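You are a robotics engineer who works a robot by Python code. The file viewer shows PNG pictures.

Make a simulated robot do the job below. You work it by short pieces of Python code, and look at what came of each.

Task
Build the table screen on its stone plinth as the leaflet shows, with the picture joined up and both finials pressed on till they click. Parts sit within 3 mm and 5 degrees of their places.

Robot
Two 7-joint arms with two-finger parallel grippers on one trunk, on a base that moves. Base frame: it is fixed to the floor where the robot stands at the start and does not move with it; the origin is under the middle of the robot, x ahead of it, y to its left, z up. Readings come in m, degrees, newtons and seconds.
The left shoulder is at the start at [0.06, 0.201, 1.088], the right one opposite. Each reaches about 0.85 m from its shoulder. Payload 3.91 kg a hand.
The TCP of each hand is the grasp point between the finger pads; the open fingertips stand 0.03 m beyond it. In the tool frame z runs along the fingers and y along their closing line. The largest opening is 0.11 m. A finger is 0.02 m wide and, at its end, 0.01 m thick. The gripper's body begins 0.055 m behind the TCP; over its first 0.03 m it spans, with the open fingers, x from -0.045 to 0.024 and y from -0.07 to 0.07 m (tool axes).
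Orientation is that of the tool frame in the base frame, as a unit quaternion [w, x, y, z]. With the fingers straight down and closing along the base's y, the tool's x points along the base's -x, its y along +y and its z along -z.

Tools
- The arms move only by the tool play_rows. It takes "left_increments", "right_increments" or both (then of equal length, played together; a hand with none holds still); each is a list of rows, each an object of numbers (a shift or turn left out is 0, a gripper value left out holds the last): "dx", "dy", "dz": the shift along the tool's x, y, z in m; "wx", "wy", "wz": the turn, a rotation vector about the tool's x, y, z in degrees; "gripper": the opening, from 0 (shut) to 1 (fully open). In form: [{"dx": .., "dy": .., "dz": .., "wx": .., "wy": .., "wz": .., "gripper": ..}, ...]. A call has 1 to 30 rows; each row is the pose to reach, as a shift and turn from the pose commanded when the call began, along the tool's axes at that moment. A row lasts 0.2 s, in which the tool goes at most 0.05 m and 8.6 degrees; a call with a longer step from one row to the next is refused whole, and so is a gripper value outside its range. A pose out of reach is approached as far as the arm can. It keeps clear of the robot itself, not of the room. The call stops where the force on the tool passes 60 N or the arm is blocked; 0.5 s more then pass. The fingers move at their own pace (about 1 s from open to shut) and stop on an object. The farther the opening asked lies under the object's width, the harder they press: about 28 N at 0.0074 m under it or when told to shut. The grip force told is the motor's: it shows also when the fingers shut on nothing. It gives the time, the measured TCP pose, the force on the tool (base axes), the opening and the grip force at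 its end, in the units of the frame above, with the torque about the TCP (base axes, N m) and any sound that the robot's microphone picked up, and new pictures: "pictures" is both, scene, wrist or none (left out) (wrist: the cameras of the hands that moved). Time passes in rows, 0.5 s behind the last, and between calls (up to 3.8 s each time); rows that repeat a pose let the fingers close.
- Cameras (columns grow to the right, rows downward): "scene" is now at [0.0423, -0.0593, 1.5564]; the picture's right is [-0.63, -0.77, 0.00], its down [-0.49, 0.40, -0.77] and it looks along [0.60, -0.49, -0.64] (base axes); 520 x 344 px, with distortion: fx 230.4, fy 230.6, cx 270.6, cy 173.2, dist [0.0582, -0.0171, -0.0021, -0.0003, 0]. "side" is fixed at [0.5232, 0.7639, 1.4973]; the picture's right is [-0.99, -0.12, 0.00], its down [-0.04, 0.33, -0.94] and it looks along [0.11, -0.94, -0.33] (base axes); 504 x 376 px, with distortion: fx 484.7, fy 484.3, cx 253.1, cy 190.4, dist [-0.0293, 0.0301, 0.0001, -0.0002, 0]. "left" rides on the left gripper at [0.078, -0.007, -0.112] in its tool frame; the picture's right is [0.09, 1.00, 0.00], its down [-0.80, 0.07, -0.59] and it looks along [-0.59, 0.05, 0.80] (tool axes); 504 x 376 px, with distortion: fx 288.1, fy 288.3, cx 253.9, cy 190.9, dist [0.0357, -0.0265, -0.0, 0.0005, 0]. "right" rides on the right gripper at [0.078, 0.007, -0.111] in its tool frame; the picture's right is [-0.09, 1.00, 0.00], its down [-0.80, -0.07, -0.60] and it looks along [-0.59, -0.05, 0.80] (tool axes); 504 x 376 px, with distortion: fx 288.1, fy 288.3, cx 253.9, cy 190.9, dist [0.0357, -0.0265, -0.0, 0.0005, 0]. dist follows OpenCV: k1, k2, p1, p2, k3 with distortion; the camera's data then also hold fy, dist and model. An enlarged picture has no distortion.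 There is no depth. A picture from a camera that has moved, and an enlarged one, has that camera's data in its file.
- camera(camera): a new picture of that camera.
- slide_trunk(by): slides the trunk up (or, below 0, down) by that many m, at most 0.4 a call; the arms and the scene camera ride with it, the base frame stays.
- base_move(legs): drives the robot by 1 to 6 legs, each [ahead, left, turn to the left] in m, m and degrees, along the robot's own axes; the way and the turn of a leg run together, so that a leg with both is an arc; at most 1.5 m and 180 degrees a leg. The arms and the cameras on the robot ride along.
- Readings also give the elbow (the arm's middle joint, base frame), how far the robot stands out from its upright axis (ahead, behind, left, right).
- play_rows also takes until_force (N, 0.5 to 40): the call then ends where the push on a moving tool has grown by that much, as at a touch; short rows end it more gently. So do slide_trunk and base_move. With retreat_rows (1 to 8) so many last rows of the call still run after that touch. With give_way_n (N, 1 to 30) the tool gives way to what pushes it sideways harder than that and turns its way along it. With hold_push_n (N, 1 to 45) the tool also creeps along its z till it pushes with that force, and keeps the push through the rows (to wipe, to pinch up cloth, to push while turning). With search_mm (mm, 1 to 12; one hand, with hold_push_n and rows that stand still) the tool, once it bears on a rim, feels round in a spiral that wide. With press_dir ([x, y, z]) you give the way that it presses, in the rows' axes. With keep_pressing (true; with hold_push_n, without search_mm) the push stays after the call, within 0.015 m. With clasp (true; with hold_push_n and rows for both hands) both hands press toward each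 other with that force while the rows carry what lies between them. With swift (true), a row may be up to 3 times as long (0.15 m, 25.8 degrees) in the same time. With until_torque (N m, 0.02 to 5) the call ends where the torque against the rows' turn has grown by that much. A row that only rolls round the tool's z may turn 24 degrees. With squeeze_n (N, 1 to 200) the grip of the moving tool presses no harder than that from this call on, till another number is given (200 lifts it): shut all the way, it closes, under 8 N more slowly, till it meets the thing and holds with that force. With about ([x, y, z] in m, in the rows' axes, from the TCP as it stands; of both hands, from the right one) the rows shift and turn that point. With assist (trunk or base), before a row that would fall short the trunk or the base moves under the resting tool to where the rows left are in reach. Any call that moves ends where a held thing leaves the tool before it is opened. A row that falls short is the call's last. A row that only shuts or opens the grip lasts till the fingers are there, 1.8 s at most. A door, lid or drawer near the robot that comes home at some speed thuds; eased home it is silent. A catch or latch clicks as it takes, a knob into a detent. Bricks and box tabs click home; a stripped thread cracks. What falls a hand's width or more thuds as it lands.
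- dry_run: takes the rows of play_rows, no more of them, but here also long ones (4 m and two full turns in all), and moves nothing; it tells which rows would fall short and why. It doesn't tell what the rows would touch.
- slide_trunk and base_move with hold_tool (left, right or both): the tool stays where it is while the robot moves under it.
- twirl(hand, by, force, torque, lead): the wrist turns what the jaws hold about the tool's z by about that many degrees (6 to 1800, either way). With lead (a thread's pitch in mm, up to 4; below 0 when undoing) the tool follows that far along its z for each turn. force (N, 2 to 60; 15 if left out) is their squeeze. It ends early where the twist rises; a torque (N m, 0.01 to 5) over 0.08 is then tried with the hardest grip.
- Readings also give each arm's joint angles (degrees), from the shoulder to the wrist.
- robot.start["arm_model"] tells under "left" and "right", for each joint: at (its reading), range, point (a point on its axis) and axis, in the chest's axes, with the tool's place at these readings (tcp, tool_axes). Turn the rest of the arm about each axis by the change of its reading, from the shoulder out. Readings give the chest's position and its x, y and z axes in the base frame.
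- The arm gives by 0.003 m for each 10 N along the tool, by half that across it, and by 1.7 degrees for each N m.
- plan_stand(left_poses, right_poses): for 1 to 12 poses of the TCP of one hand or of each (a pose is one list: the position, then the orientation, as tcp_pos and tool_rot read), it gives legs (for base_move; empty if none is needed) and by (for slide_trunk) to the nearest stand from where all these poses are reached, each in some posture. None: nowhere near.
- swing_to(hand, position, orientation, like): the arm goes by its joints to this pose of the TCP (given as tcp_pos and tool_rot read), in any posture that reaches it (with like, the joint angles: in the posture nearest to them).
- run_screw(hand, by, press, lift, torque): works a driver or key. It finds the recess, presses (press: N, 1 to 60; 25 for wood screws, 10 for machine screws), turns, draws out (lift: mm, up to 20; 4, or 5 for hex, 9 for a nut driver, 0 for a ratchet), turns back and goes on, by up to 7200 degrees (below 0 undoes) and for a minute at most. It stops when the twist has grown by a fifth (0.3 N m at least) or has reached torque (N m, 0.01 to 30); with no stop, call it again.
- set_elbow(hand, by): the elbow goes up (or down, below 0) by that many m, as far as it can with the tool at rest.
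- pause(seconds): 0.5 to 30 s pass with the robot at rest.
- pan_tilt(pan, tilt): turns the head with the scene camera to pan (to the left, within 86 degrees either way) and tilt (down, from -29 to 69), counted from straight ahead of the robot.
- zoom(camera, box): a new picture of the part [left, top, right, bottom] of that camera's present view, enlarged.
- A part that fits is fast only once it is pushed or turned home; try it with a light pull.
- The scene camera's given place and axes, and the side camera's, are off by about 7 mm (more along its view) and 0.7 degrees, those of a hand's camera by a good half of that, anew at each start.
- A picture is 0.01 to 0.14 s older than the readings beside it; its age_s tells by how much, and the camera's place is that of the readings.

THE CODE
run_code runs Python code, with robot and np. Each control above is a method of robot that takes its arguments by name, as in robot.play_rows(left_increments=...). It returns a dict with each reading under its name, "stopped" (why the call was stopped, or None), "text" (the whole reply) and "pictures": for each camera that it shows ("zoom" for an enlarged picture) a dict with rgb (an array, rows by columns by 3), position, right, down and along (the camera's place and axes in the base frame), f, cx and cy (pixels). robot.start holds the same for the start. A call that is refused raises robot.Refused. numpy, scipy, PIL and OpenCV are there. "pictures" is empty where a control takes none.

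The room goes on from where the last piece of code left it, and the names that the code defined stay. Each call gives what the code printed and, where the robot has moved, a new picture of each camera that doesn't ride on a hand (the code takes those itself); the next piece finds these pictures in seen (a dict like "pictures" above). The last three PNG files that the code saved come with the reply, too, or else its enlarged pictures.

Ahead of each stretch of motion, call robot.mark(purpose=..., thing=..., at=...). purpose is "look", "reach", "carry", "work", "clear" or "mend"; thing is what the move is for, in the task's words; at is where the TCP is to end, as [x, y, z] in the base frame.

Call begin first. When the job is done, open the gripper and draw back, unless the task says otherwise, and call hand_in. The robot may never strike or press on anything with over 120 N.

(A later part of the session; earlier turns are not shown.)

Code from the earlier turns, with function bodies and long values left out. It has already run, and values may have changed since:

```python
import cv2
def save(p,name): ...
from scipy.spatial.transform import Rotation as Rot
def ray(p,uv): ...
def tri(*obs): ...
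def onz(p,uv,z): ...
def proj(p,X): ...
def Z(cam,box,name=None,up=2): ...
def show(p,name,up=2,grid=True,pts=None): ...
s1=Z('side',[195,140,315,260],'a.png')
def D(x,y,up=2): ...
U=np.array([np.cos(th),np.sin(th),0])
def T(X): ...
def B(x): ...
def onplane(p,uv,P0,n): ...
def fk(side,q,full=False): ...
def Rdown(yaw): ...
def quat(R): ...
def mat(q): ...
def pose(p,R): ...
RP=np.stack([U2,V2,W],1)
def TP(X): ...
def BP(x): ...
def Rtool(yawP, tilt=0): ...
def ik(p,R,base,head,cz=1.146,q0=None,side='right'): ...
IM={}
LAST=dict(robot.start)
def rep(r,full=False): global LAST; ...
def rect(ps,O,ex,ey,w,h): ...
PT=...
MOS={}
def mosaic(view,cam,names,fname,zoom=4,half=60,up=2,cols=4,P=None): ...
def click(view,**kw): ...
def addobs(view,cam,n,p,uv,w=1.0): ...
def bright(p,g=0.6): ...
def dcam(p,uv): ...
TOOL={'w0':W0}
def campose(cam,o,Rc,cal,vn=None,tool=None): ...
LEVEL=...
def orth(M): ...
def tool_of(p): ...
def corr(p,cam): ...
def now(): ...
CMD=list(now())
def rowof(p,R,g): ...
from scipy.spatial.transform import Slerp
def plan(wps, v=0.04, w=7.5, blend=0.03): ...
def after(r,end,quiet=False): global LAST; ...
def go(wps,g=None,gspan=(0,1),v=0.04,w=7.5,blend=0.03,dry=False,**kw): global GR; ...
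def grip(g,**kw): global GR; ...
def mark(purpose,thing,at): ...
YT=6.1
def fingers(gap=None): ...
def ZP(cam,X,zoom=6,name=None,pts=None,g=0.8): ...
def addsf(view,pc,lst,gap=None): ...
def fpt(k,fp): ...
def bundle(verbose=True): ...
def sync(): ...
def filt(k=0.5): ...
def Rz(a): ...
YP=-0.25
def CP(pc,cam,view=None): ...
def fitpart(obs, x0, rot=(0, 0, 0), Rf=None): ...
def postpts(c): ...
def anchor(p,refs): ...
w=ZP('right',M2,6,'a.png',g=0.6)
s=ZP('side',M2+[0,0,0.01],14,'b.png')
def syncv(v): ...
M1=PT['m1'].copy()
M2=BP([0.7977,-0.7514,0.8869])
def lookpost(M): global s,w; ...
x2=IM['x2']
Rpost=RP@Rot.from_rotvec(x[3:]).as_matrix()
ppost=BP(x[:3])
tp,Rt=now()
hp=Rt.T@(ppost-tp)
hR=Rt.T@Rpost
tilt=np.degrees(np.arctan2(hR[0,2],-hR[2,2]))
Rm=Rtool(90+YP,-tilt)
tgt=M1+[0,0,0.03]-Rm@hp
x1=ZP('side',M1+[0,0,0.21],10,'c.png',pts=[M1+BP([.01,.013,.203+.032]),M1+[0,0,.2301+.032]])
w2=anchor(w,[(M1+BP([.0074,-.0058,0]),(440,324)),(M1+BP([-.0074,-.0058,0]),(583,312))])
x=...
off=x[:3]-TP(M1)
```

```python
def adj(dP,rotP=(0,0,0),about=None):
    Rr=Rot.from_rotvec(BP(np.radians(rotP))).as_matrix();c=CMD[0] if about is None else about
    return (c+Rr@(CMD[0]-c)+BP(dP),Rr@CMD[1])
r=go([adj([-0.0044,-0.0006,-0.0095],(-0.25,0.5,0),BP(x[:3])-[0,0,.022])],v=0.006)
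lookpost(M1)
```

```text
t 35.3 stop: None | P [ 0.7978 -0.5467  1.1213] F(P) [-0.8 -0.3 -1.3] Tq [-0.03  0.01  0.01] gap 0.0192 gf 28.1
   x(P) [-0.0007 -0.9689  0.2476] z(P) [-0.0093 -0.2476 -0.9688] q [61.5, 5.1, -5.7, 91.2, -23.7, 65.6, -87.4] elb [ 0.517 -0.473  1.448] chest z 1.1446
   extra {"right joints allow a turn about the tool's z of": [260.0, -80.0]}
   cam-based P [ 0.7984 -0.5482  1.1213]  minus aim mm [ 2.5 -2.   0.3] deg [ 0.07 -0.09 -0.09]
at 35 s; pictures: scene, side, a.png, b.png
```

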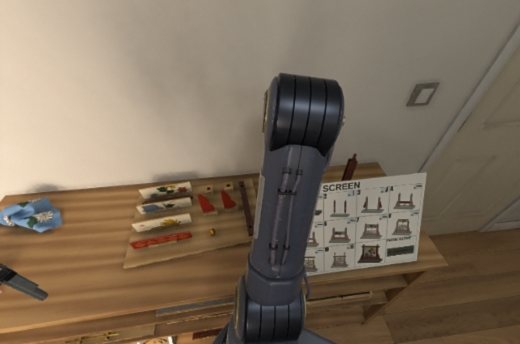

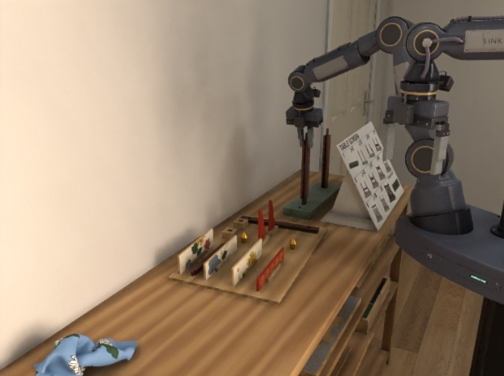

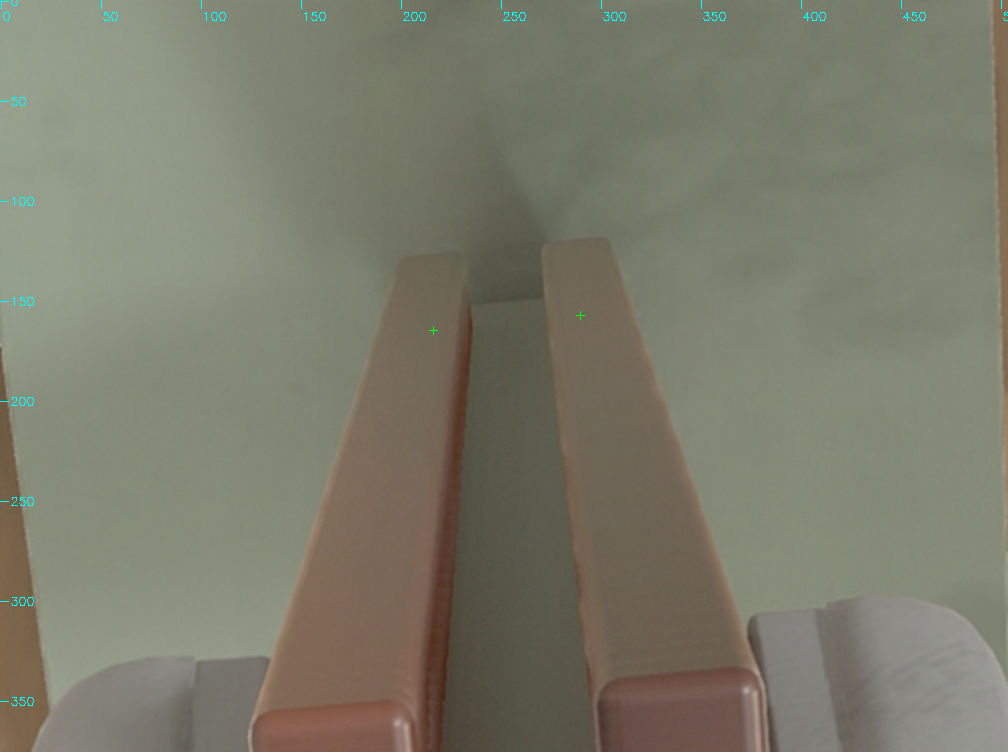

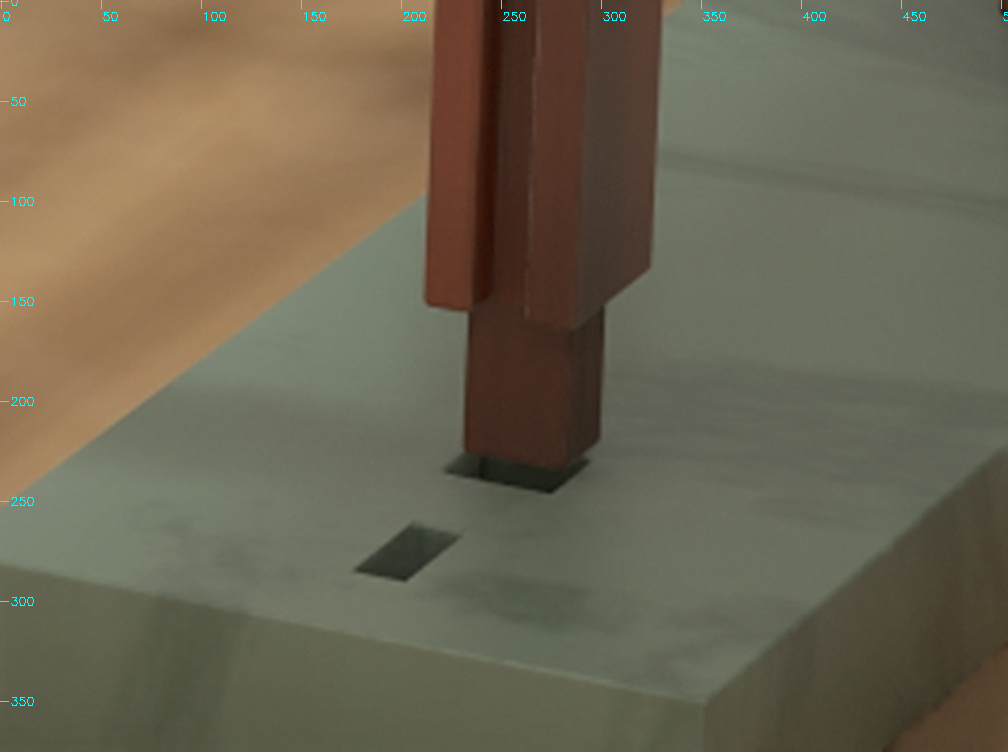

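```python
mosaic('w6','right',['pl_bl','pl_fl','b1'],'a.png',zoom=6,half=50,up=3,cols=3)
for xy in [(0,343),(50,705),(993,2),(999,560)]: print((TP(onz(w,D(*xy),M1[2])-M1)*1000).round(1))
x=fitpart([(w,[.01,-.013,0],(400,256)),(w,[-.01,-.013,0],(608,237)),(s,[.01,.013,0],(423,304)),(s,[-.01,.013,0],(576,333)),(s,[-.01,-.013,0],(651,267)),
 (s,[.007,.005,-.022],(463,452)),(s,[-.007,.005,-.022],(565,470)),(s,[-.007,-.005,-.022],(600,440)),(w,[-.01,-.013,.203],(757,665)),(w,[.01,-.013,.203],(252,711))],TP(M1),rot=(1,1,0))
off=x[:3]-TP(M1);print(off*1000)
```

```text
[50.9 -8.6  0. ]
[51.  28.1  0. ]
[-49.5 -31.2   0. ]
[-48.1  22.3   0. ]
fit [ 0.7976 -0.554   0.9105] [-0.13  0.17  0.  ] res mm [ 0.2 -0.3  0.8 -0.4 -0.5 -0.3 -0.7 -0.5  0.2 -0.4 -0.2  0.1  0.2  0.3
 -0.2  0.8  0.2  0.  -0.2  0.1]
[-1.0846 -2.2711 23.5625]
at 35 s; pictures: a.png
```

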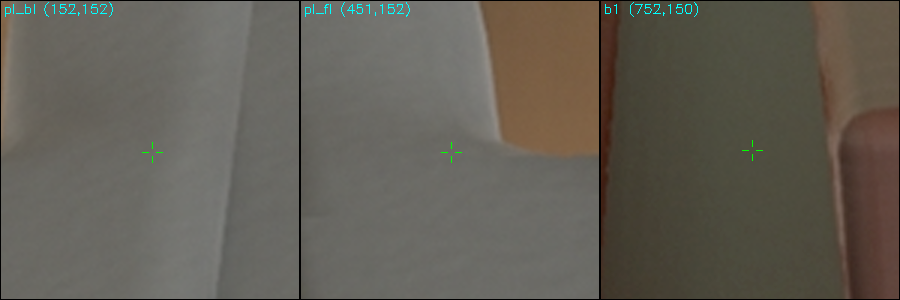

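```python
def ortho(p,C,ha,hb,res=0.0002):
    na,nb=int(2*ha/res)+1,int(2*hb/res)+1
    return rect([p],C+BP([-ha,-hb,0]),BP([2*ha,0,0]),BP([0,2*hb,0]),na,nb).astype(np.float32).mean(2)
def hp_(a): return cv2.GaussianBlur(a,(0,0),2)-cv2.GaussianBlur(a,(0,0),12)
C=M1+BP([-0.029,-0.012,0])
A=hp_(ortho(w2,C,0.016,0.018))[20:-20,20:-20];Bm=hp_(ortho(w,C,0.016,0.018))
mt=cv2.matchTemplate(Bm,A,cv2.TM_CCOEFF_NORMED);j,i=np.unravel_index(mt.argmax(),mt.shape);print(mt.max(),(i-20)*.2,(j-20)*.2)
w3=dict(w);w3['position']=w['position']-BP([(i-20)*.0002,(j-20)*.0002,0])
x=fitpart([(w3,[.01,-.013,0],(400,256)),(w3,[-.01,-.013,0],(608,237)),(s,[.01,.013,0],(423,304)),(s,[-.01,.013,0],(576,333)),(s,[-.01,-.013,0],(651,267)),
 (s,[.007,.005,-.022],(463,452)),(s,[-.007,.005,-.022],(565,470)),(s,[-.007,-.005,-.022],(600,440)),(w3,[-.01,-.013,.203],(757,665)),(w3,[.01,-.013,.203],(252,711))],TP(M1),rot=(1,1,0))
off=x[:3]-TP(M1);print(off*1000)
```

```text
0.91156393 0.6000000000000001 -1.2000000000000002
fit [ 0.7971 -0.5528  0.911 ] [-0.1   0.14  0.  ] res mm [ 0.1 -0.2  0.8 -0.4 -0.5 -0.3 -0.7 -0.5  0.2 -0.4 -0.1  0.1  0.2  0.3
 -0.2  0.8  0.3  0.  -0.3  0.1]
[-1.6087 -1.0766 24.0548]
at 35 s; pictures: none, as the robot has not moved
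```

```python
mark('carry','post',CMD[0]+[0,0,-0.024])
r=go([adj([0.0014,0.0009,-0.0005]),adj([0.0014,0.0009,-0.028])],v=0.003,until_force=6,blend=0.0005)
lookpost(M1)
```

```text
t 38.1 stop: stopped in row 12 (right hand): the force on the tool changed by as much as was asked; the commanded pose now lies on the row's line, as far along as the tool got | P [ 0.8005 -0.5461  1.0981] F(P) [0.1 0.5 1.4] Tq [-0.    0.05  0.01] gap 0.0192 gf 28.4
   x(P) [-0.0007 -0.9689  0.2476] z(P) [-0.0093 -0.2476 -0.9688] q [61.5, 7.2, -6.1, 92.8, -24.1, 62.1, -86.2] elb [ 0.528 -0.476  1.446] chest z 1.1445
   extra {"right joints allow a turn about the tool's z of": [260.0, -80.0], 'stopped in row 12 (right hand)': "the force on the tool changed by as much as was asked; the commanded pose now lies on the row's line, as far along as the tool got"}
   cam-based P [ 0.7992 -0.5456  1.0984]  minus aim mm [ 1.9 -0.2  5.4] deg [ 0.09 -0.   -0.01]
at 38 s; pictures: scene, side, a.png, b.png
```

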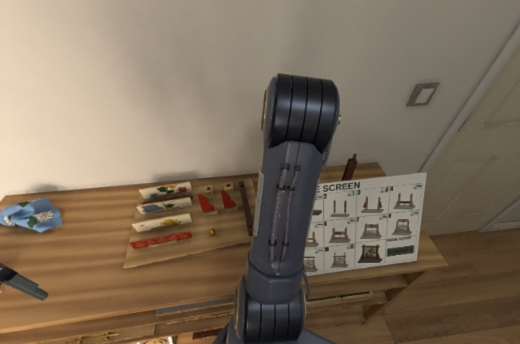

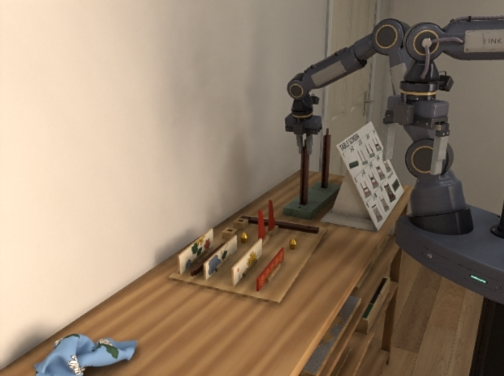

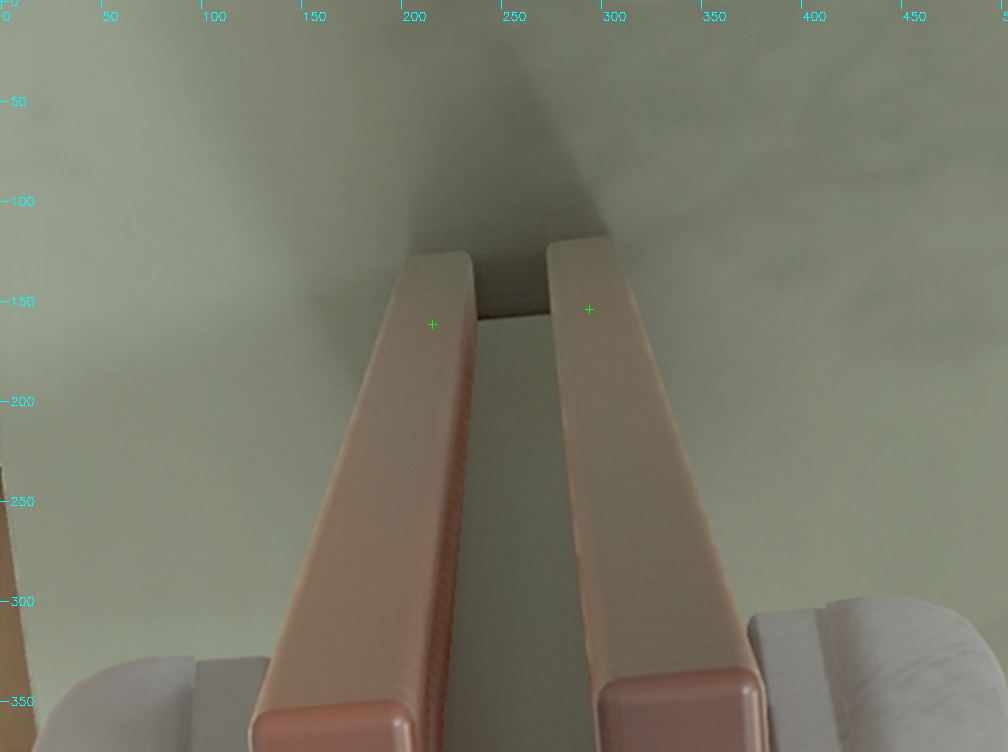

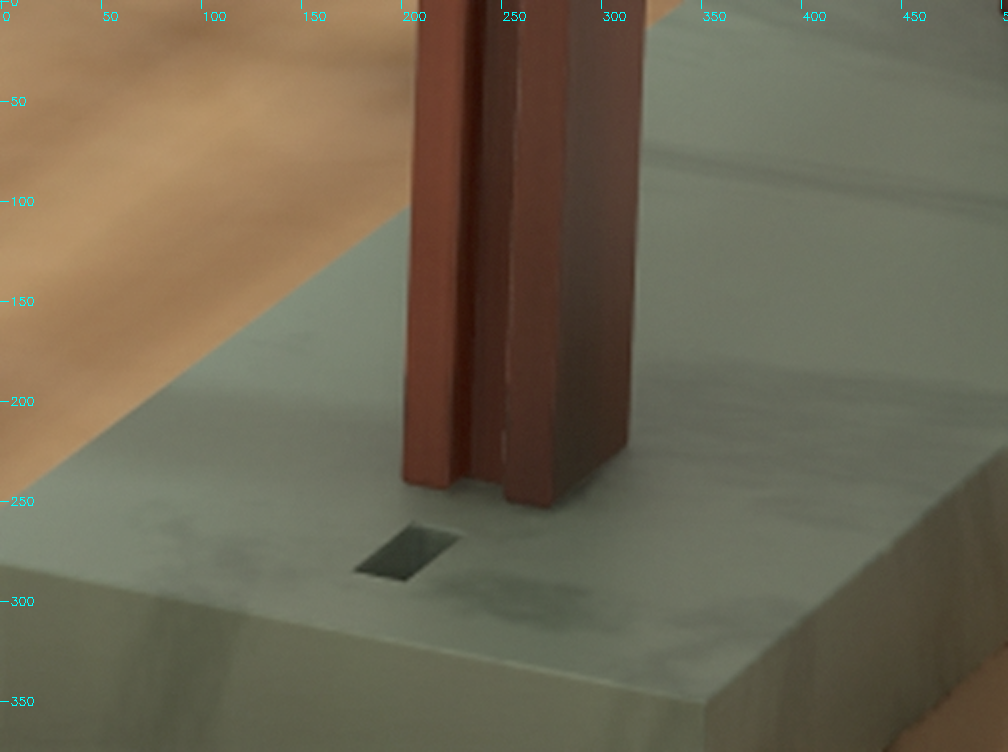

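```python
def clickas(view,tile,n,xy):
    m=MOS[view];p,x0,y0,ox,oy,up=m['info'][tile]
    addobs(view.split('#')[0],m['cam'],n,p,((xy[0]-ox+.5)/up-.5+x0,(xy[1]-oy+.5)/up-.5+y0))
PT['br1']=B([.767,-.298,.984]);PT['br2']=B([.767,-.378,.984])
addobs('side','side','br1',s1,D(535,434),0.5);addobs('side','side','br2',s1,D(598,376),0.5)
addobs('c0','scene','br1',IM['c0_br'],D(281,274));addobs('c0','scene','br2',IM['c0_br'],D(587,199))
addobs('w0','right','br2',IM['fL'],D(954,206));clickas('w0','botTR','br1',(427,546));clickas('w2','topTR','br1',(891,174));addobs('w1','right','br1',IM['wp']['raw'],D(991,673))
LEVEL.append(['br1','br2'])
bundle(False);print(T(PT['br1']),T(PT['br2']),TP(PT['br1']),TP(PT['br2']))
pc=corr(IM['c0_br'],'scene')
for xy in [(569,209),(609,201),(636,222),(660,265),(680,322),(682,380),(715,402),(725,438),(718,475),(691,484),(622,502),(565,517)]:
    print((T(onplane(pc,D(*xy),PT['br2']-0.003*U,U)-PT['br2'])*1000).round(1))
up=CMD[0]+BP([0,0.012,0.065])
mark('clear','post',up)
r=grip(0.3)
r=go([(up,CMD[1])],v=0.03)
PT['pegL']=M1+[0,0,0.2301]
mosaic('w7','right',['pegL','br1','br2','holeF','holeB','pl_bl','pl_fl','fin1'],'a.png');TOOL['w7']=now()
mosaic('side#4','side',['pegL','pegR'],'b.png',zoom=6,half=40,up=4,cols=3)
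```

```text
[ 0.7682 -0.3     0.984 ] [ 0.7687 -0.3802  0.9839] [ 0.7946 -0.2209  0.984 ] [ 0.8032 -0.3006  0.9839]
[-3.   5.9  0.7]
[-3.  -4.8  0.1]
[ -3.  -12.4  -8.4]
[ -3.  -19.7 -23.8]
[ -3.  -26.2 -43.8]
[ -3.  -27.8 -63.2]
[ -3.  -37.7 -73.6]
[ -3.  -41.4 -86.9]
[ -3.  -40.1 -99.1]
[ -3.  -32.3 -99.7]
[ -3.  -12.4 -99.4]
[ -3.    3.9 -99.2]
t 38.9 stop: None | P [ 0.8005 -0.5456  1.098 ] F(P) [ 0.1  0.3 -0.1] Tq [ 0.    0.   -0.03] gap 0.0332 gf 0.0
   x(P) [-0.0007 -0.9689  0.2476] z(P) [-0.0093 -0.2476 -0.9688] q [61.6, 7.2, -6.2, 92.7, -24.0, 62.2, -86.3] elb [ 0.524 -0.475  1.444] chest z 1.1446
   extra {'left_mean force': [-0.08, -0.07, -0.4], 'right_mean force': [0.09, 0.22, 0.78], "right joints allow a turn about the tool's z of": [260.0, -80.0]}
   cam-based P [ 0.7995 -0.5462  1.0988]  minus aim mm [ 0.3 -0.7  0.4] deg [ 0.    0.08 -0.05]
t 40.9 stop: None | P [ 0.8016 -0.5363  1.1642] F(P) [ 0.3 -0.3  0.7] Tq [ 0.01 -0.01 -0.04] gap 0.0332 gf 0.1
   x(P) [-0.0007 -0.9689  0.2476] z(P) [-0.0093 -0.2476 -0.9688] q [59.1, 2.9, -5.1, 86.3, -23.8, 73.3, -87.5] elb [ 0.505 -0.476  1.454] chest z 1.1446
   extra {"right joints allow a turn about the tool's z of": [260.0, -80.0]}
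   cam-based P [ 0.8012 -0.5373  1.1641]  minus aim mm [ 2.  -3.7  0.7] deg [ 0.09  0.01 -0.08]
at 41 s; pictures: scene, side, a.png, b.png
```

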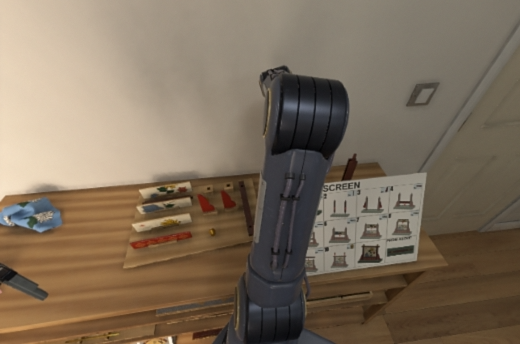

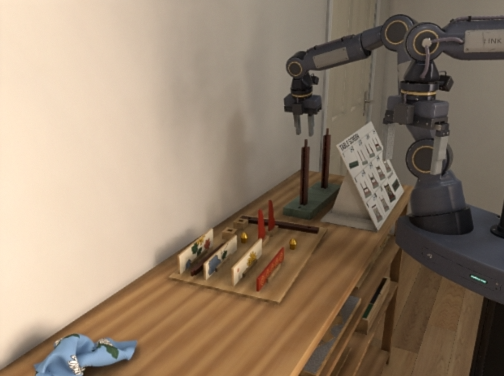

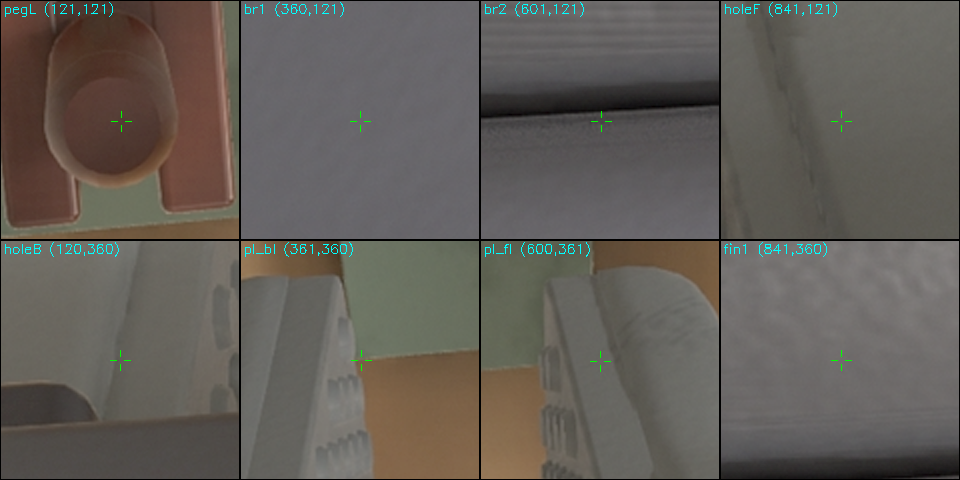

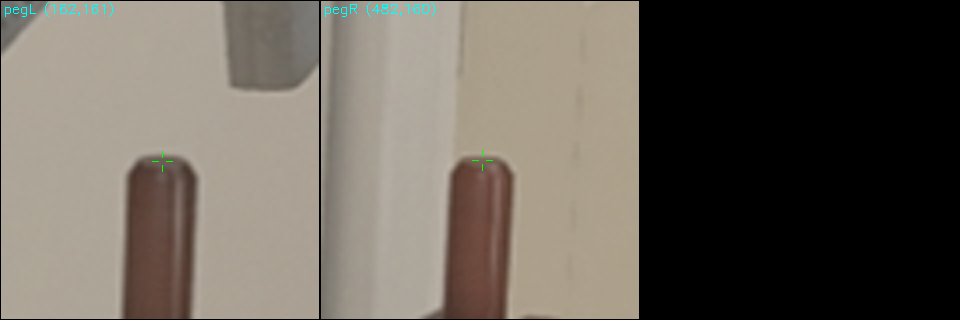

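```python
click('w7',pegL=(114,126));click('side#4',pegL=(163,160))
LEVEL.append(['pegL','pegR'])
def boxpts(lo,hi,st=0.008):
    ax=[np.linspace(l,h,max(2,int(np.ceil((h-l)/st))+1)) for l,h in zip(lo,hi)]
    return np.stack(np.meshgrid(*ax),-1).reshape(-1,3)
def handpts(gap):
    an=np.linspace(0,2*np.pi,24,endpoint=False)
    H={'finger':np.r_[boxpts([-.011,gap/2,-.055],[.011,gap/2+.016,.003]),boxpts([-.011,-gap/2-.016,-.055],[.011,-gap/2,.003]),boxpts([-.01,gap/2,0],[.01,gap/2+.011,.03]),boxpts([-.01,-gap/2-.011,0],[.01,-gap/2,.03])],
       'body':np.r_[boxpts([-.025,-.063,-.1],[.025,.063,-.055]),boxpts([-.046,-.02,-.103],[-.024,.02,-.06]),np.array([[.039*np.cos(a),.039*np.sin(a),z] for a in an for z in np.arange(-.18,-.099,.01)])],
       'wrist':np.array([[.06*np.cos(a)*np.cos(e),.06*np.sin(a)*np.cos(e),-.205+.045*np.sin(e)] for a in an for e in np.linspace(-1.2,1.2,7)]),
       'cam':np.r_[boxpts([.07,-.012,-.149],[.103,.027,-.111]),boxpts([.035,-.005,-.135],[.075,.015,-.122])]}
    return H
RTR=Rz(-22+YT)
def bx(c,h,R=RP): return (np.array(c),np.array(h),R)
la=np.arctan2(0.686-0.526,1.121-0.86);RL=RP@Rot.from_euler('y',la).as_matrix()
OB={'postL':bx(M1+[0,0,.1015],[.01,.013,.1015]),'postR':bx(M2+[0,0,.1015],[.01,.013,.1015]),'pegL':bx(M1+[0,0,.216],[.004,.004,.015]),'pegR':bx(M2+[0,0,.216],[.004,.004,.015]),
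 'leaflet':bx(BP([0.608,-0.722,0.991]),[.006,.212,.155],RL),'gusset':bx(BP([.665,-.722,.93]),[.045,.2,.07]),'plinth':bx(BP([.7983,-.6516,.872]),[.05,.16,.015]),'wall':bx(BP([1.115,-.4,1.2]),[.1,1,1]),
 'tray':bx((PT['tray_fl']+PT['tray_br'])/2-[0,0,.004],[.15,.23,.004],RTR),'toprail':bx((PT['holeB']+PT['holeF'])/2-[0,0,.007],[.13,.011,.007],RTR),
 'fin1':bx(PT['fin1']-[0,0,.016],[.011,.011,.016]),'fin2':bx(PT['fin2']-[0,0,.016],[.011,.011,.016])}
for n in('br1','br2'): OB[n]=bx(PT[n]+RTR@[0,-.018,-.05],[.003,.023,.05],RTR);OB[n+'h']=bx(PT[n]+RTR@[0,-.022,-.109],[.012,.028,.009],RTR)
for n in('peg1','peg2'): OB[n+'h']=bx([*PT[n][:2],.879],[.018,.02,.0125],RTR)
for n in('apron','top','bot','mid'):
    c=(PT[n+'TL']+PT[n+'TR'])/2;h=(c[2]-.8665)/2;OB[n]=bx(c-[0,0,h],[.003,.093,h],RTR);OB[n+'h']=bx([*c[:2],.874],[.011,.045,.008],RTR)
def check(wps,gap,held=None,skip=(),thr=0.02,**kw):
    ps=plan(wps,**{**kw,'v':0.008,'w':2});H=handpts(gap)
    if held is not None:H['held']=held
    best={}
    for i,(p,R) in enumerate(ps):
        for hn,X in H.items():
            Xw=X@R.T+p
            for on,(c,h,Rb) in OB.items():
                if on in skip: continue
                q=np.abs((Xw-c)@Rb)-h;d=(np.linalg.norm(np.maximum(q,0),axis=1)+np.minimum(q.max(1),0)).min()
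                if d<best.get((hn,on),(thr,))[0]:best[(hn,on)]=(d,(i+1)/len(ps))
    print('clearances',{k:(round(v[0]*1000,1),round(v[1],2)) for k,v in best.items()})
bundle(False);syncv('w7')
Rb=Rtool(90+YT,25);gb2=PT['br2']+RTR@[0,-.0275,-.0128]
wp=[(BP([0.803,-0.40,1.13]),Rtool(90+3,8)),(gb2-Rb[:,2]*0.045,Rb)]
check(wp,0.03);go(wp,dry=True)
mark('reach','bracket',gb2)
r=go(wp,g=0.24,blend=0.05)
mosaic('w8','right',['br1','br2','fin1','fin2','apronTR','topTR','botTR','midTR'],'a.png');TOOL['w8']=now()
show(bright(MOS['w8']['full'],0.7),'b.png')
```

```text
clearances {('finger', 'pegL'): (np.float64(19.7), 0.05), ('finger', 'br2'): (np.float64(11.9), 1.0)}
9 rows every row is in reach
t 43.0 stop: None | P [ 0.807  -0.3411  1.0121] F(P) [-0.2 -0.2 -0.3] Tq [-0.02  0.03  0.  ] gap 0.0265 gf 0.1
   x(P) [ 0.0981 -0.9022 -0.4199] z(P) [-0.0436  0.4177 -0.9075] q [60.9, 19.3, 2.5, 97.0, 18.0, 50.1, -107.5] elb [ 0.586 -0.47   1.412] chest z 1.1446
   extra {"right joints allow a turn about the tool's z of": [300.0, -70.0]}
   cam-based P [ 0.8054 -0.3402  1.0113]  minus aim mm [-2.7  6.6 -0.6] deg [-0.16 -0.02  0.05]
at 43 s; pictures: scene, side, a.png, b.png
```

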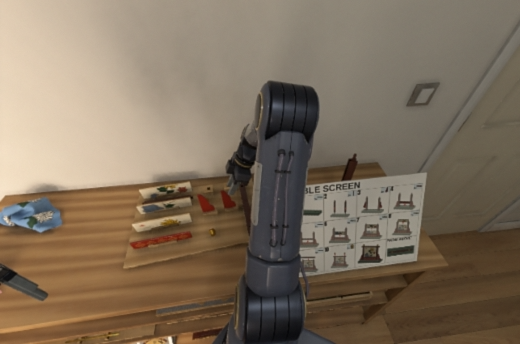

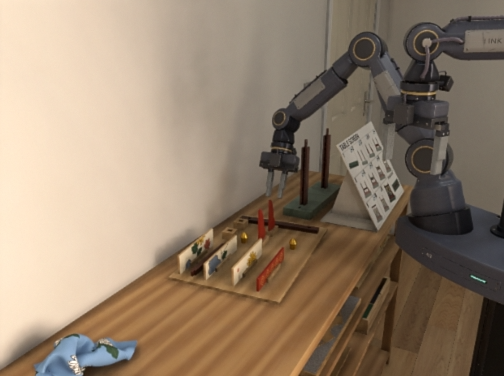

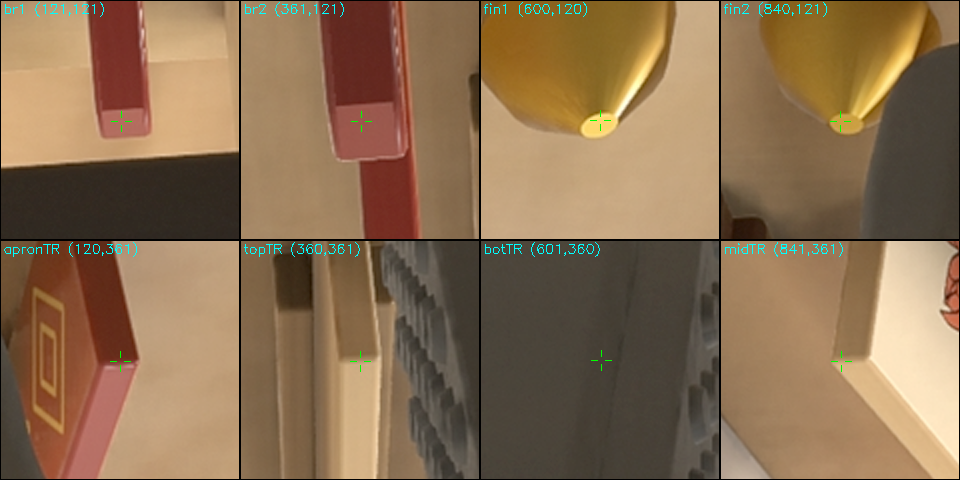

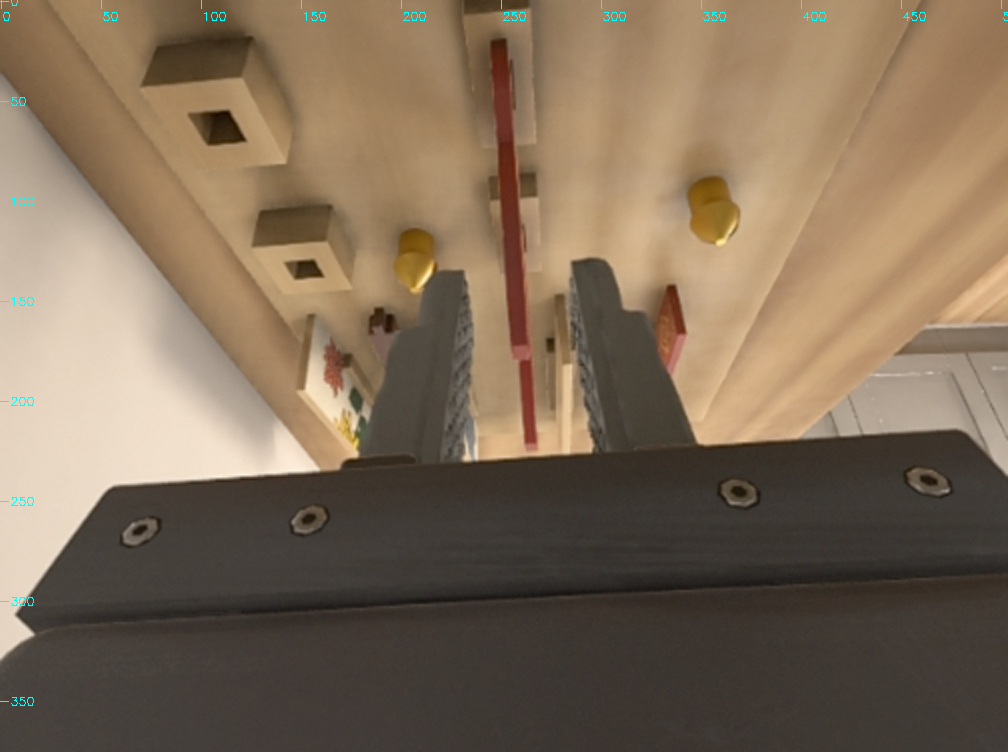

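```python
click('w8',br1=(124,123),br2=(368,131),fin1=(599,125),fin2=(846,123),apronTR=(121,364),topTR=(360,360),midTR=(850,362))
bundle();syncv('w8')
gb2=PT['br2']+RTR@[0,-.0275,-.0128]
r=go([(gb2,Rb)],g=0.16,v=0.02)
print(LAST['robot x, y, heading'],LAST['chest position'])
```

```text
rms 0.6155212716815274 fing [ 0.5 -0.3 -0.5 -0.3  0.1 -0.   0.2  0.4 -1.1  0.3 -0.2  0.1  0.2  0.3
  0.1 -0.5  0.9 -0.1  0.1  0.3 -1.5 -0.3] [ 0.0009 -0.0001 -0.0003]
  out c0 botTL [-0.3  3.1]
  out c0 botTR [-0.3 -2.4]
side [-1.3  2.5  3.4] [-0.07  0.14 -0.11]
scene [-6.9 -7.7 -5.1] [-0.37  0.03 -0.59]
right [-3.4  2.1  2.6] [-0.05 -0.    0.25]
c0 [ 0.2 -0.1  0.2] [0.   0.04 0.05]
c1 [0.  0.3 0.2] [-0.01 -0.   -0.02]
w0 [ 0.1 -0.2 -1.2] [ 0.02  0.02 -0.07]
w1 [0.2 0.5 0.8] [-0.02  0.03  0.06]
w2 [-0.5  0.3 -0. ] [0.01 0.01 0.04]
w3 [ 0.3 -0.2 -0. ] [-0.02 -0.04  0.  ]
w4 [-0.3 -0.  -0.2] [-0.03  0.01 -0.01]
w5 [0.6 0.2 0.2] [ 0.02 -0.   -0.  ]
w7 [-0.4 -0.  -0. ] [-0.    0.01 -0.  ]
w8 [-0.  -0.8  0.1] [ 0.03 -0.04 -0.03]
t 44.2 stop: None | P [ 0.8057 -0.3282  0.9726] F(P) [ 0.6  0.8 -0.3] Tq [ 0.01 -0.02 -0.03] gap 0.0191 gf 0.2
   x(P) [ 0.0974 -0.9013 -0.4221] z(P) [-0.047   0.4195 -0.9066] q [60.5, 24.4, 3.1, 97.7, 18.9, 44.4, -108.7] elb [ 0.612 -0.469  1.392] chest z 1.1446
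   extra {"right joints allow a turn about the tool's z of": [310.0, -120.0]}
   cam-based P [ 0.8049 -0.3296  0.9728]  minus aim mm [-0.9 -2.   1.1] deg [-0.07  0.07  0.01]
[0.0302, -0.4163, 38.8] [0.0297, -0.4137, 1.1446]
at 44 s; pictures: scene, side
```

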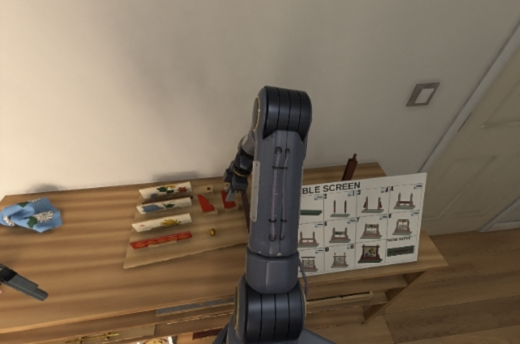

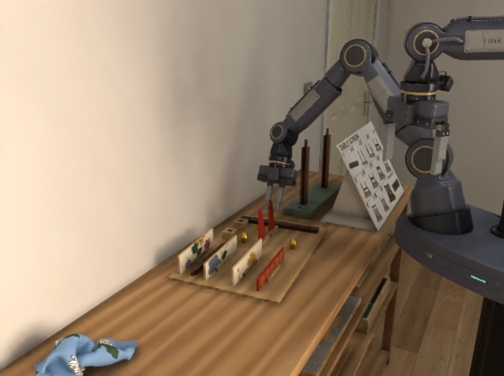

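```python
import inspect
def plan(wps,v=0.04,w=7.5,blend=0.03,force=False):
    Ps=[CMD[0]]+[np.array(x[0],float) for x in wps];Rs=[CMD[1]]+[x[1] for x in wps]
    vs=[min(v,x[2]) if len(x)>2 else v for x in wps]
    L=[np.linalg.norm(Ps[i+1]-Ps[i]) for i in range(len(wps))]
    A=[np.degrees(Rot.from_matrix(Rs[i].T@Rs[i+1]).magnitude()) for i in range(len(wps))]
    dur=np.array([max(l/vv,a/w,1e-3) for l,a,vv in zip(L,A,vs)]);Ts=np.r_[0,np.cumsum(dur)]
    sl=Slerp(Ts,Rot.from_matrix(np.array(Rs)));Pa=np.array(Ps)
    lin=lambda t:np.array([np.interp(t,Ts,Pa[:,k]) for k in range(3)])
    def pos(t):
        for i in range(1,len(wps)):
            bl=wps[i-1][3] if len(wps[i-1])>3 else blend
            a=dur[i-1]*min(0.45,bl/max(L[i-1],1e-6));b=dur[i]*min(0.45,bl/max(L[i],1e-6))
            if Ts[i]-a<t<Ts[i]+b:
                s=0.5*(t-Ts[i]+a)/a if t<Ts[i] else 0.5+0.5*(t-Ts[i])/b
                return (1-s)**2*lin(Ts[i]-a)+2*s*(1-s)*Pa[i]+s*s*lin(Ts[i]+b)
        return lin(t)
    Tt=Ts[-1];n=1
    while True:
        sp=np.array([min(1,0.35*(i+1),0.25*(n-i)) for i in range(n)])
        if sp.sum()>=Tt:break
        n+=1
    ts=np.minimum(np.cumsum(sp)/sp.sum()*Tt,Tt)
    return [(pos(t),sl(t).as_matrix()) for t in ts]
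def rep(r,full=False):
    global LAST
    LAST=r
    print('t',r['t'],'stop:',(r['stopped'] or '')[:70],'| P',TP(r['right_tcp_pos']),'F(P)',TP(r.get('right_mean force',r['right_force'])).round(1),'Tq',TP(r['right_ft_torque']).round(2),'gap',r['right_finger_gap'],'gf',r['right_grip_force'])
    print('   q',r['right_joint angles'],'elb',TP(r['right_elbow']).round(3),'chest z',r['chest position'][2])
    ex={k:v for k,v in r.items() if k not in robot.start and 'mean force' not in k and 'joints allow' not in k and not k.startswith('stopped in')}
    if ex: print('   extra',ex)
r=grip(0.0)
def est():
    p,R=now();return 0.6*p+0.4*np.array(LAST['right_tcp_pos']),R
tp,Rt=est()
# bracket frame: origin at the foot of its straight edge
bo=PT['br2']+RTR@[0,.0052,-.1];hp=Rt.T@(bo-tp);print(hp,RTR.T@(bo-tp))
held=(boxpts([-.003,-.046,-.016],[.003,0,.1])@RTR.T+bo-tp)@Rt
del OB['br2']
RbR=Rtool(90+YP,25);RPL=Rz(-22+YP)
fin=M2+RPL@[0,-.0068,0]-RbR@hp;print('final',TP(fin))
wp=[(CMD[0]+[0,0,0.028],CMD[1],0.008,0.004),(CMD[0]+BP([-0.03,-0.005,0.14]),Rtool(90+3,25),0.035,0.04),(BP([0.75,-0.50,1.135]),RbR),(BP([0.75,-0.80,1.135]),RbR,0.035,0.02),(fin+BP([0,-0.02,0.11]),RbR,0.025)]
check(wp,0.006,held);go(wp,dry=True)
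go(wp+[(fin+BP([0,-0.02,0.02]),RbR),(fin,RbR)],dry=True)
```

```text
t 45.2 stop:  | P [ 0.8053 -0.3285  0.9726] F(P) [ 0.1  0.1 -0. ] Tq [ 0.05 -0.08 -0.01] gap 0.0048 gf 27.5
   q [60.6, 24.3, 3.1, 97.9, 18.9, 44.3, -108.8] elb [ 0.612 -0.469  1.392] chest z 1.1446
   cam-based P [ 0.8057 -0.3284  0.9725]  minus aim mm [-0.1 -0.8  0.9] deg [-0.15  0.09 -0.12]
[ 0.0066 -0.0005  0.094 ] [ 0.0004  0.0335 -0.0881]
final [ 0.797  -0.7919  0.9749]
clearances {('held', 'tray'): (np.float64(2.8), 0.01), ('held', 'br2h'): (np.float64(-8.1), 0.02), ('finger', 'postR'): (np.float64(19.6), 0.92), ('held', 'postR'): (np.float64(10.4), 0.96)}
25 rows every row is in reach
28 rows every row is in reach
at 45 s; pictures: scene, side
```

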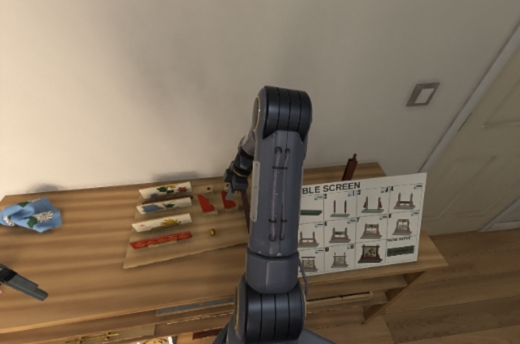

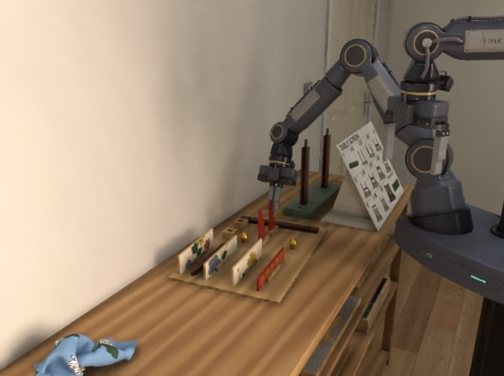

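```python
wp[3]=(BP([0.75,-0.808,1.135]),RbR,0.035,0.02);wp[4]=(fin+BP([0,-0.025,0.09]),RbR,0.025)
mark('carry','bracket',fin)
r=go(wp,v=0.035)
def brpts():
    tp,Rt=now();Rl=Rt@Rtool(90+YP,25).T@RPL;o=tp+Rt@hp
    return [o+Rl@[x,-s_/1000,h/1000] for x in(-.003,.003) for s_,h in[(0,0),(0,100),(44,0),(45.5,13),(42,26)]]
p=robot.camera(camera='right')['pictures']['right'];show(bright(corr(p,'right'),0.7),'a.png',pts=brpts())
s=ZP('side',M2+[0,0,0.22],3,'b.png',pts=brpts())
Z('scene',[300,90,440,230],'c.png');
```

```text
t 51.8 stop:  | P [ 0.8016 -0.8218  1.0632] F(P) [-0.5  0.2 -0.3] Tq [-0.    0.01 -0.01] gap 0.0048 gf 28.5
   q [111.9, 57.9, -16.3, 8.8, 40.4, 114.3, -137.4] elb [ 0.605 -0.665  1.22 ] chest z 1.1449
   cam-based P [ 0.8007 -0.8226  1.0633]  minus aim mm [ 3.7 -5.6 -1.6] deg [ 0.12 -0.21  0.36]
at 52 s; pictures: scene, side, a.png, b.png, c.png
```

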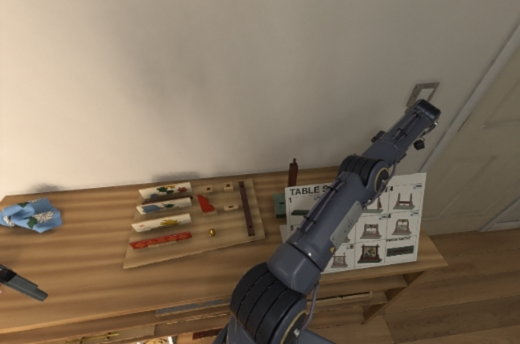

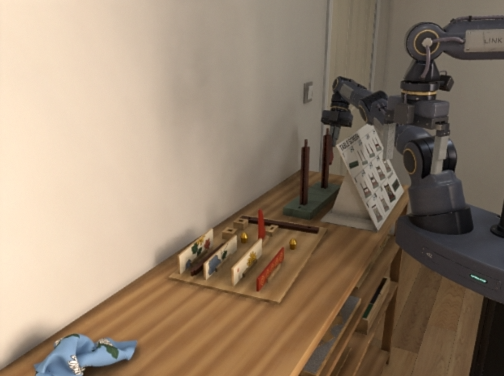

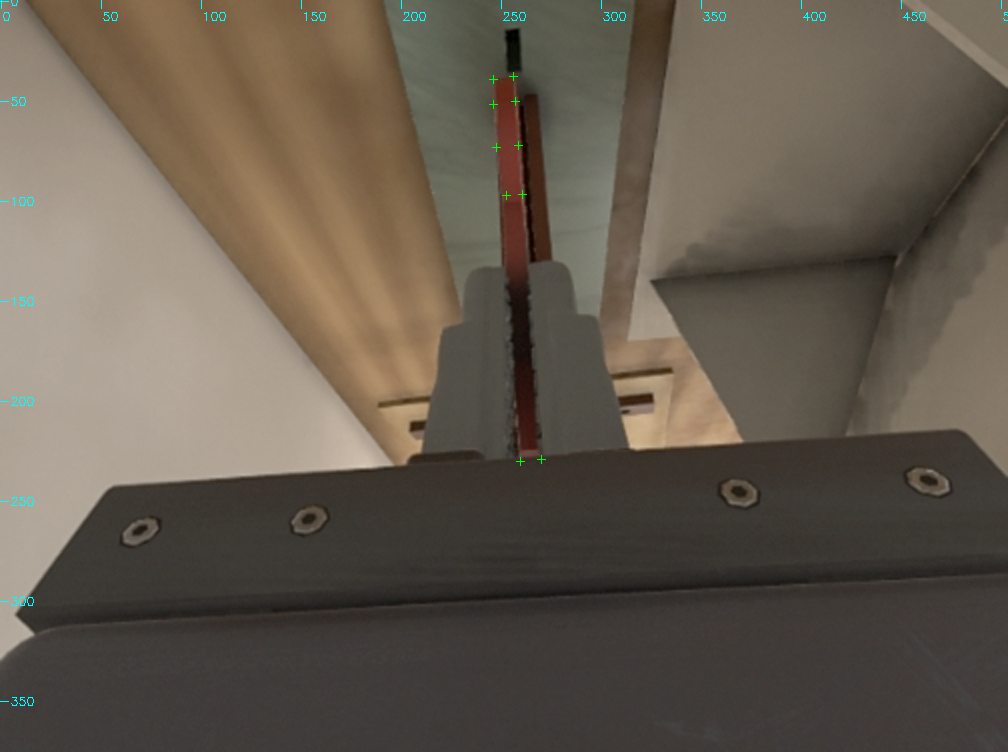

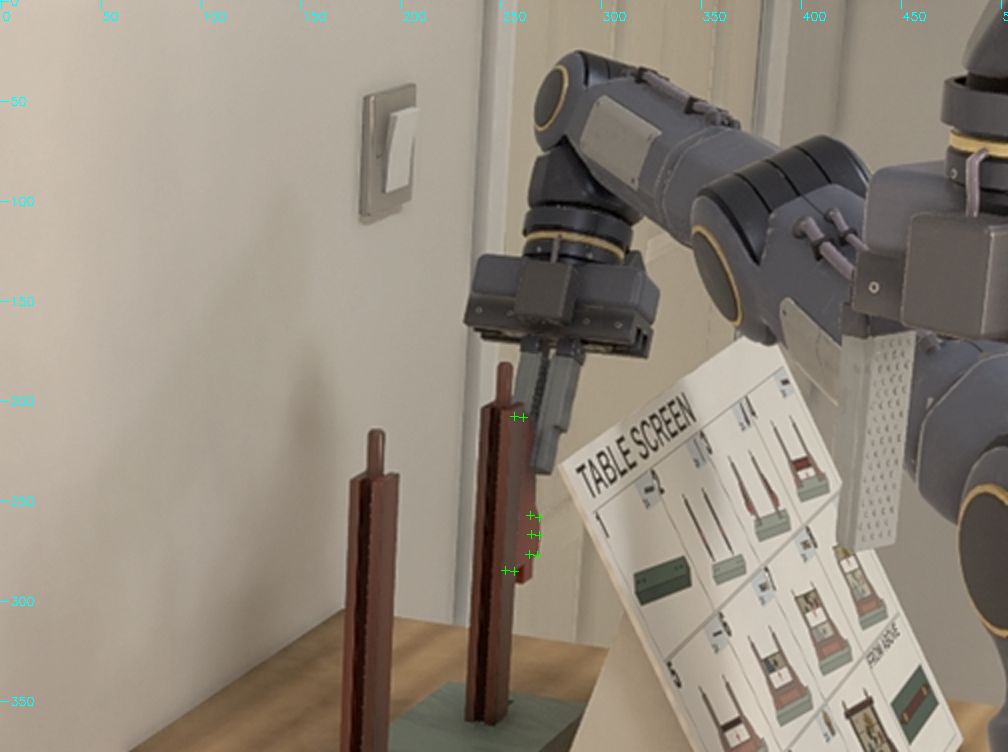

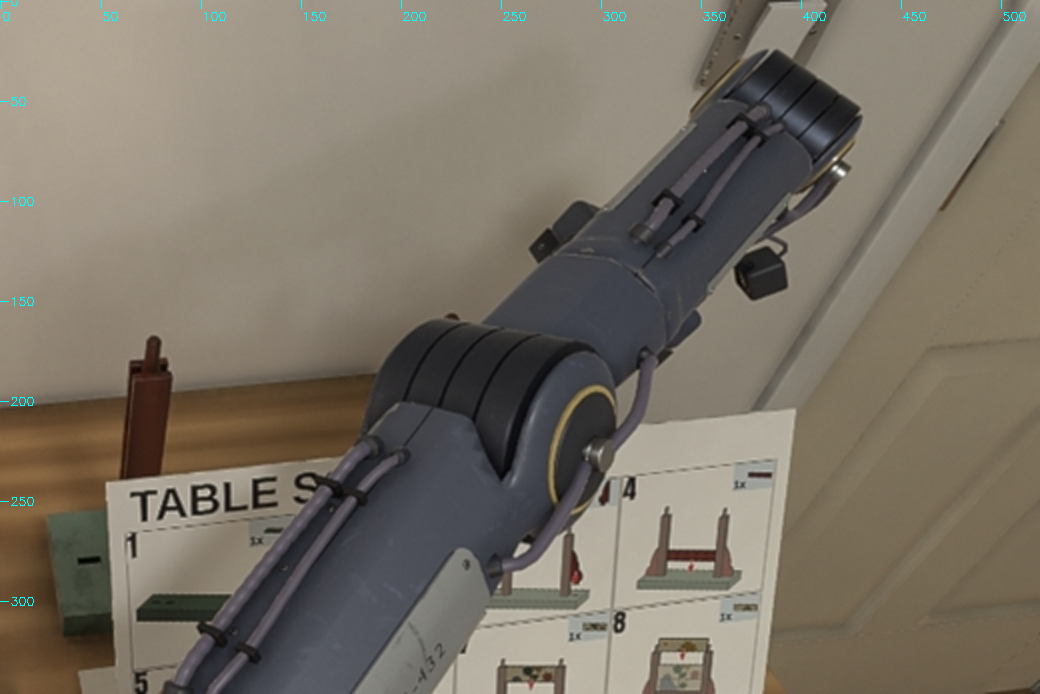

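```python
filt(0.6)
r=go([(fin+BP([0.0005,-0.013,0.021]),RbR)],v=0.02)
w=ZP('right',M2+BP([0,-0.025,0.03]),3,'a.png',g=0.6,pts=brpts()+[M2+BP([x,-.013,0]) for x in(-.01,.01)]+[PT['b2']+BP([x,y,0]) for x in(-.0035,.0035) for y in(-.0095,.0095)])
s=ZP('side',M2+[0,0,0.02],12,'b.png',pts=brpts())
ZP('side',M2+[0,0,0.22],3,'c.png');
```

```text
t 53.4 stop:  | P [ 0.797  -0.803   0.9968] F(P) [1.  1.  0.1] Tq [-0.01  0.01  0.  ] gap 0.0048 gf 27.9
   q [106.2, 52.3, -17.8, 33.2, 37.1, 98.1, -145.8] elb [ 0.621 -0.637  1.251] chest z 1.1449
   cam-based P [ 0.7968 -0.8036  0.9968]  minus aim mm [-0.8  1.3  0.9] deg [-0.14 -0.09 -0.22]
at 53 s; pictures: scene, side, a.png, b.png, c.png
```

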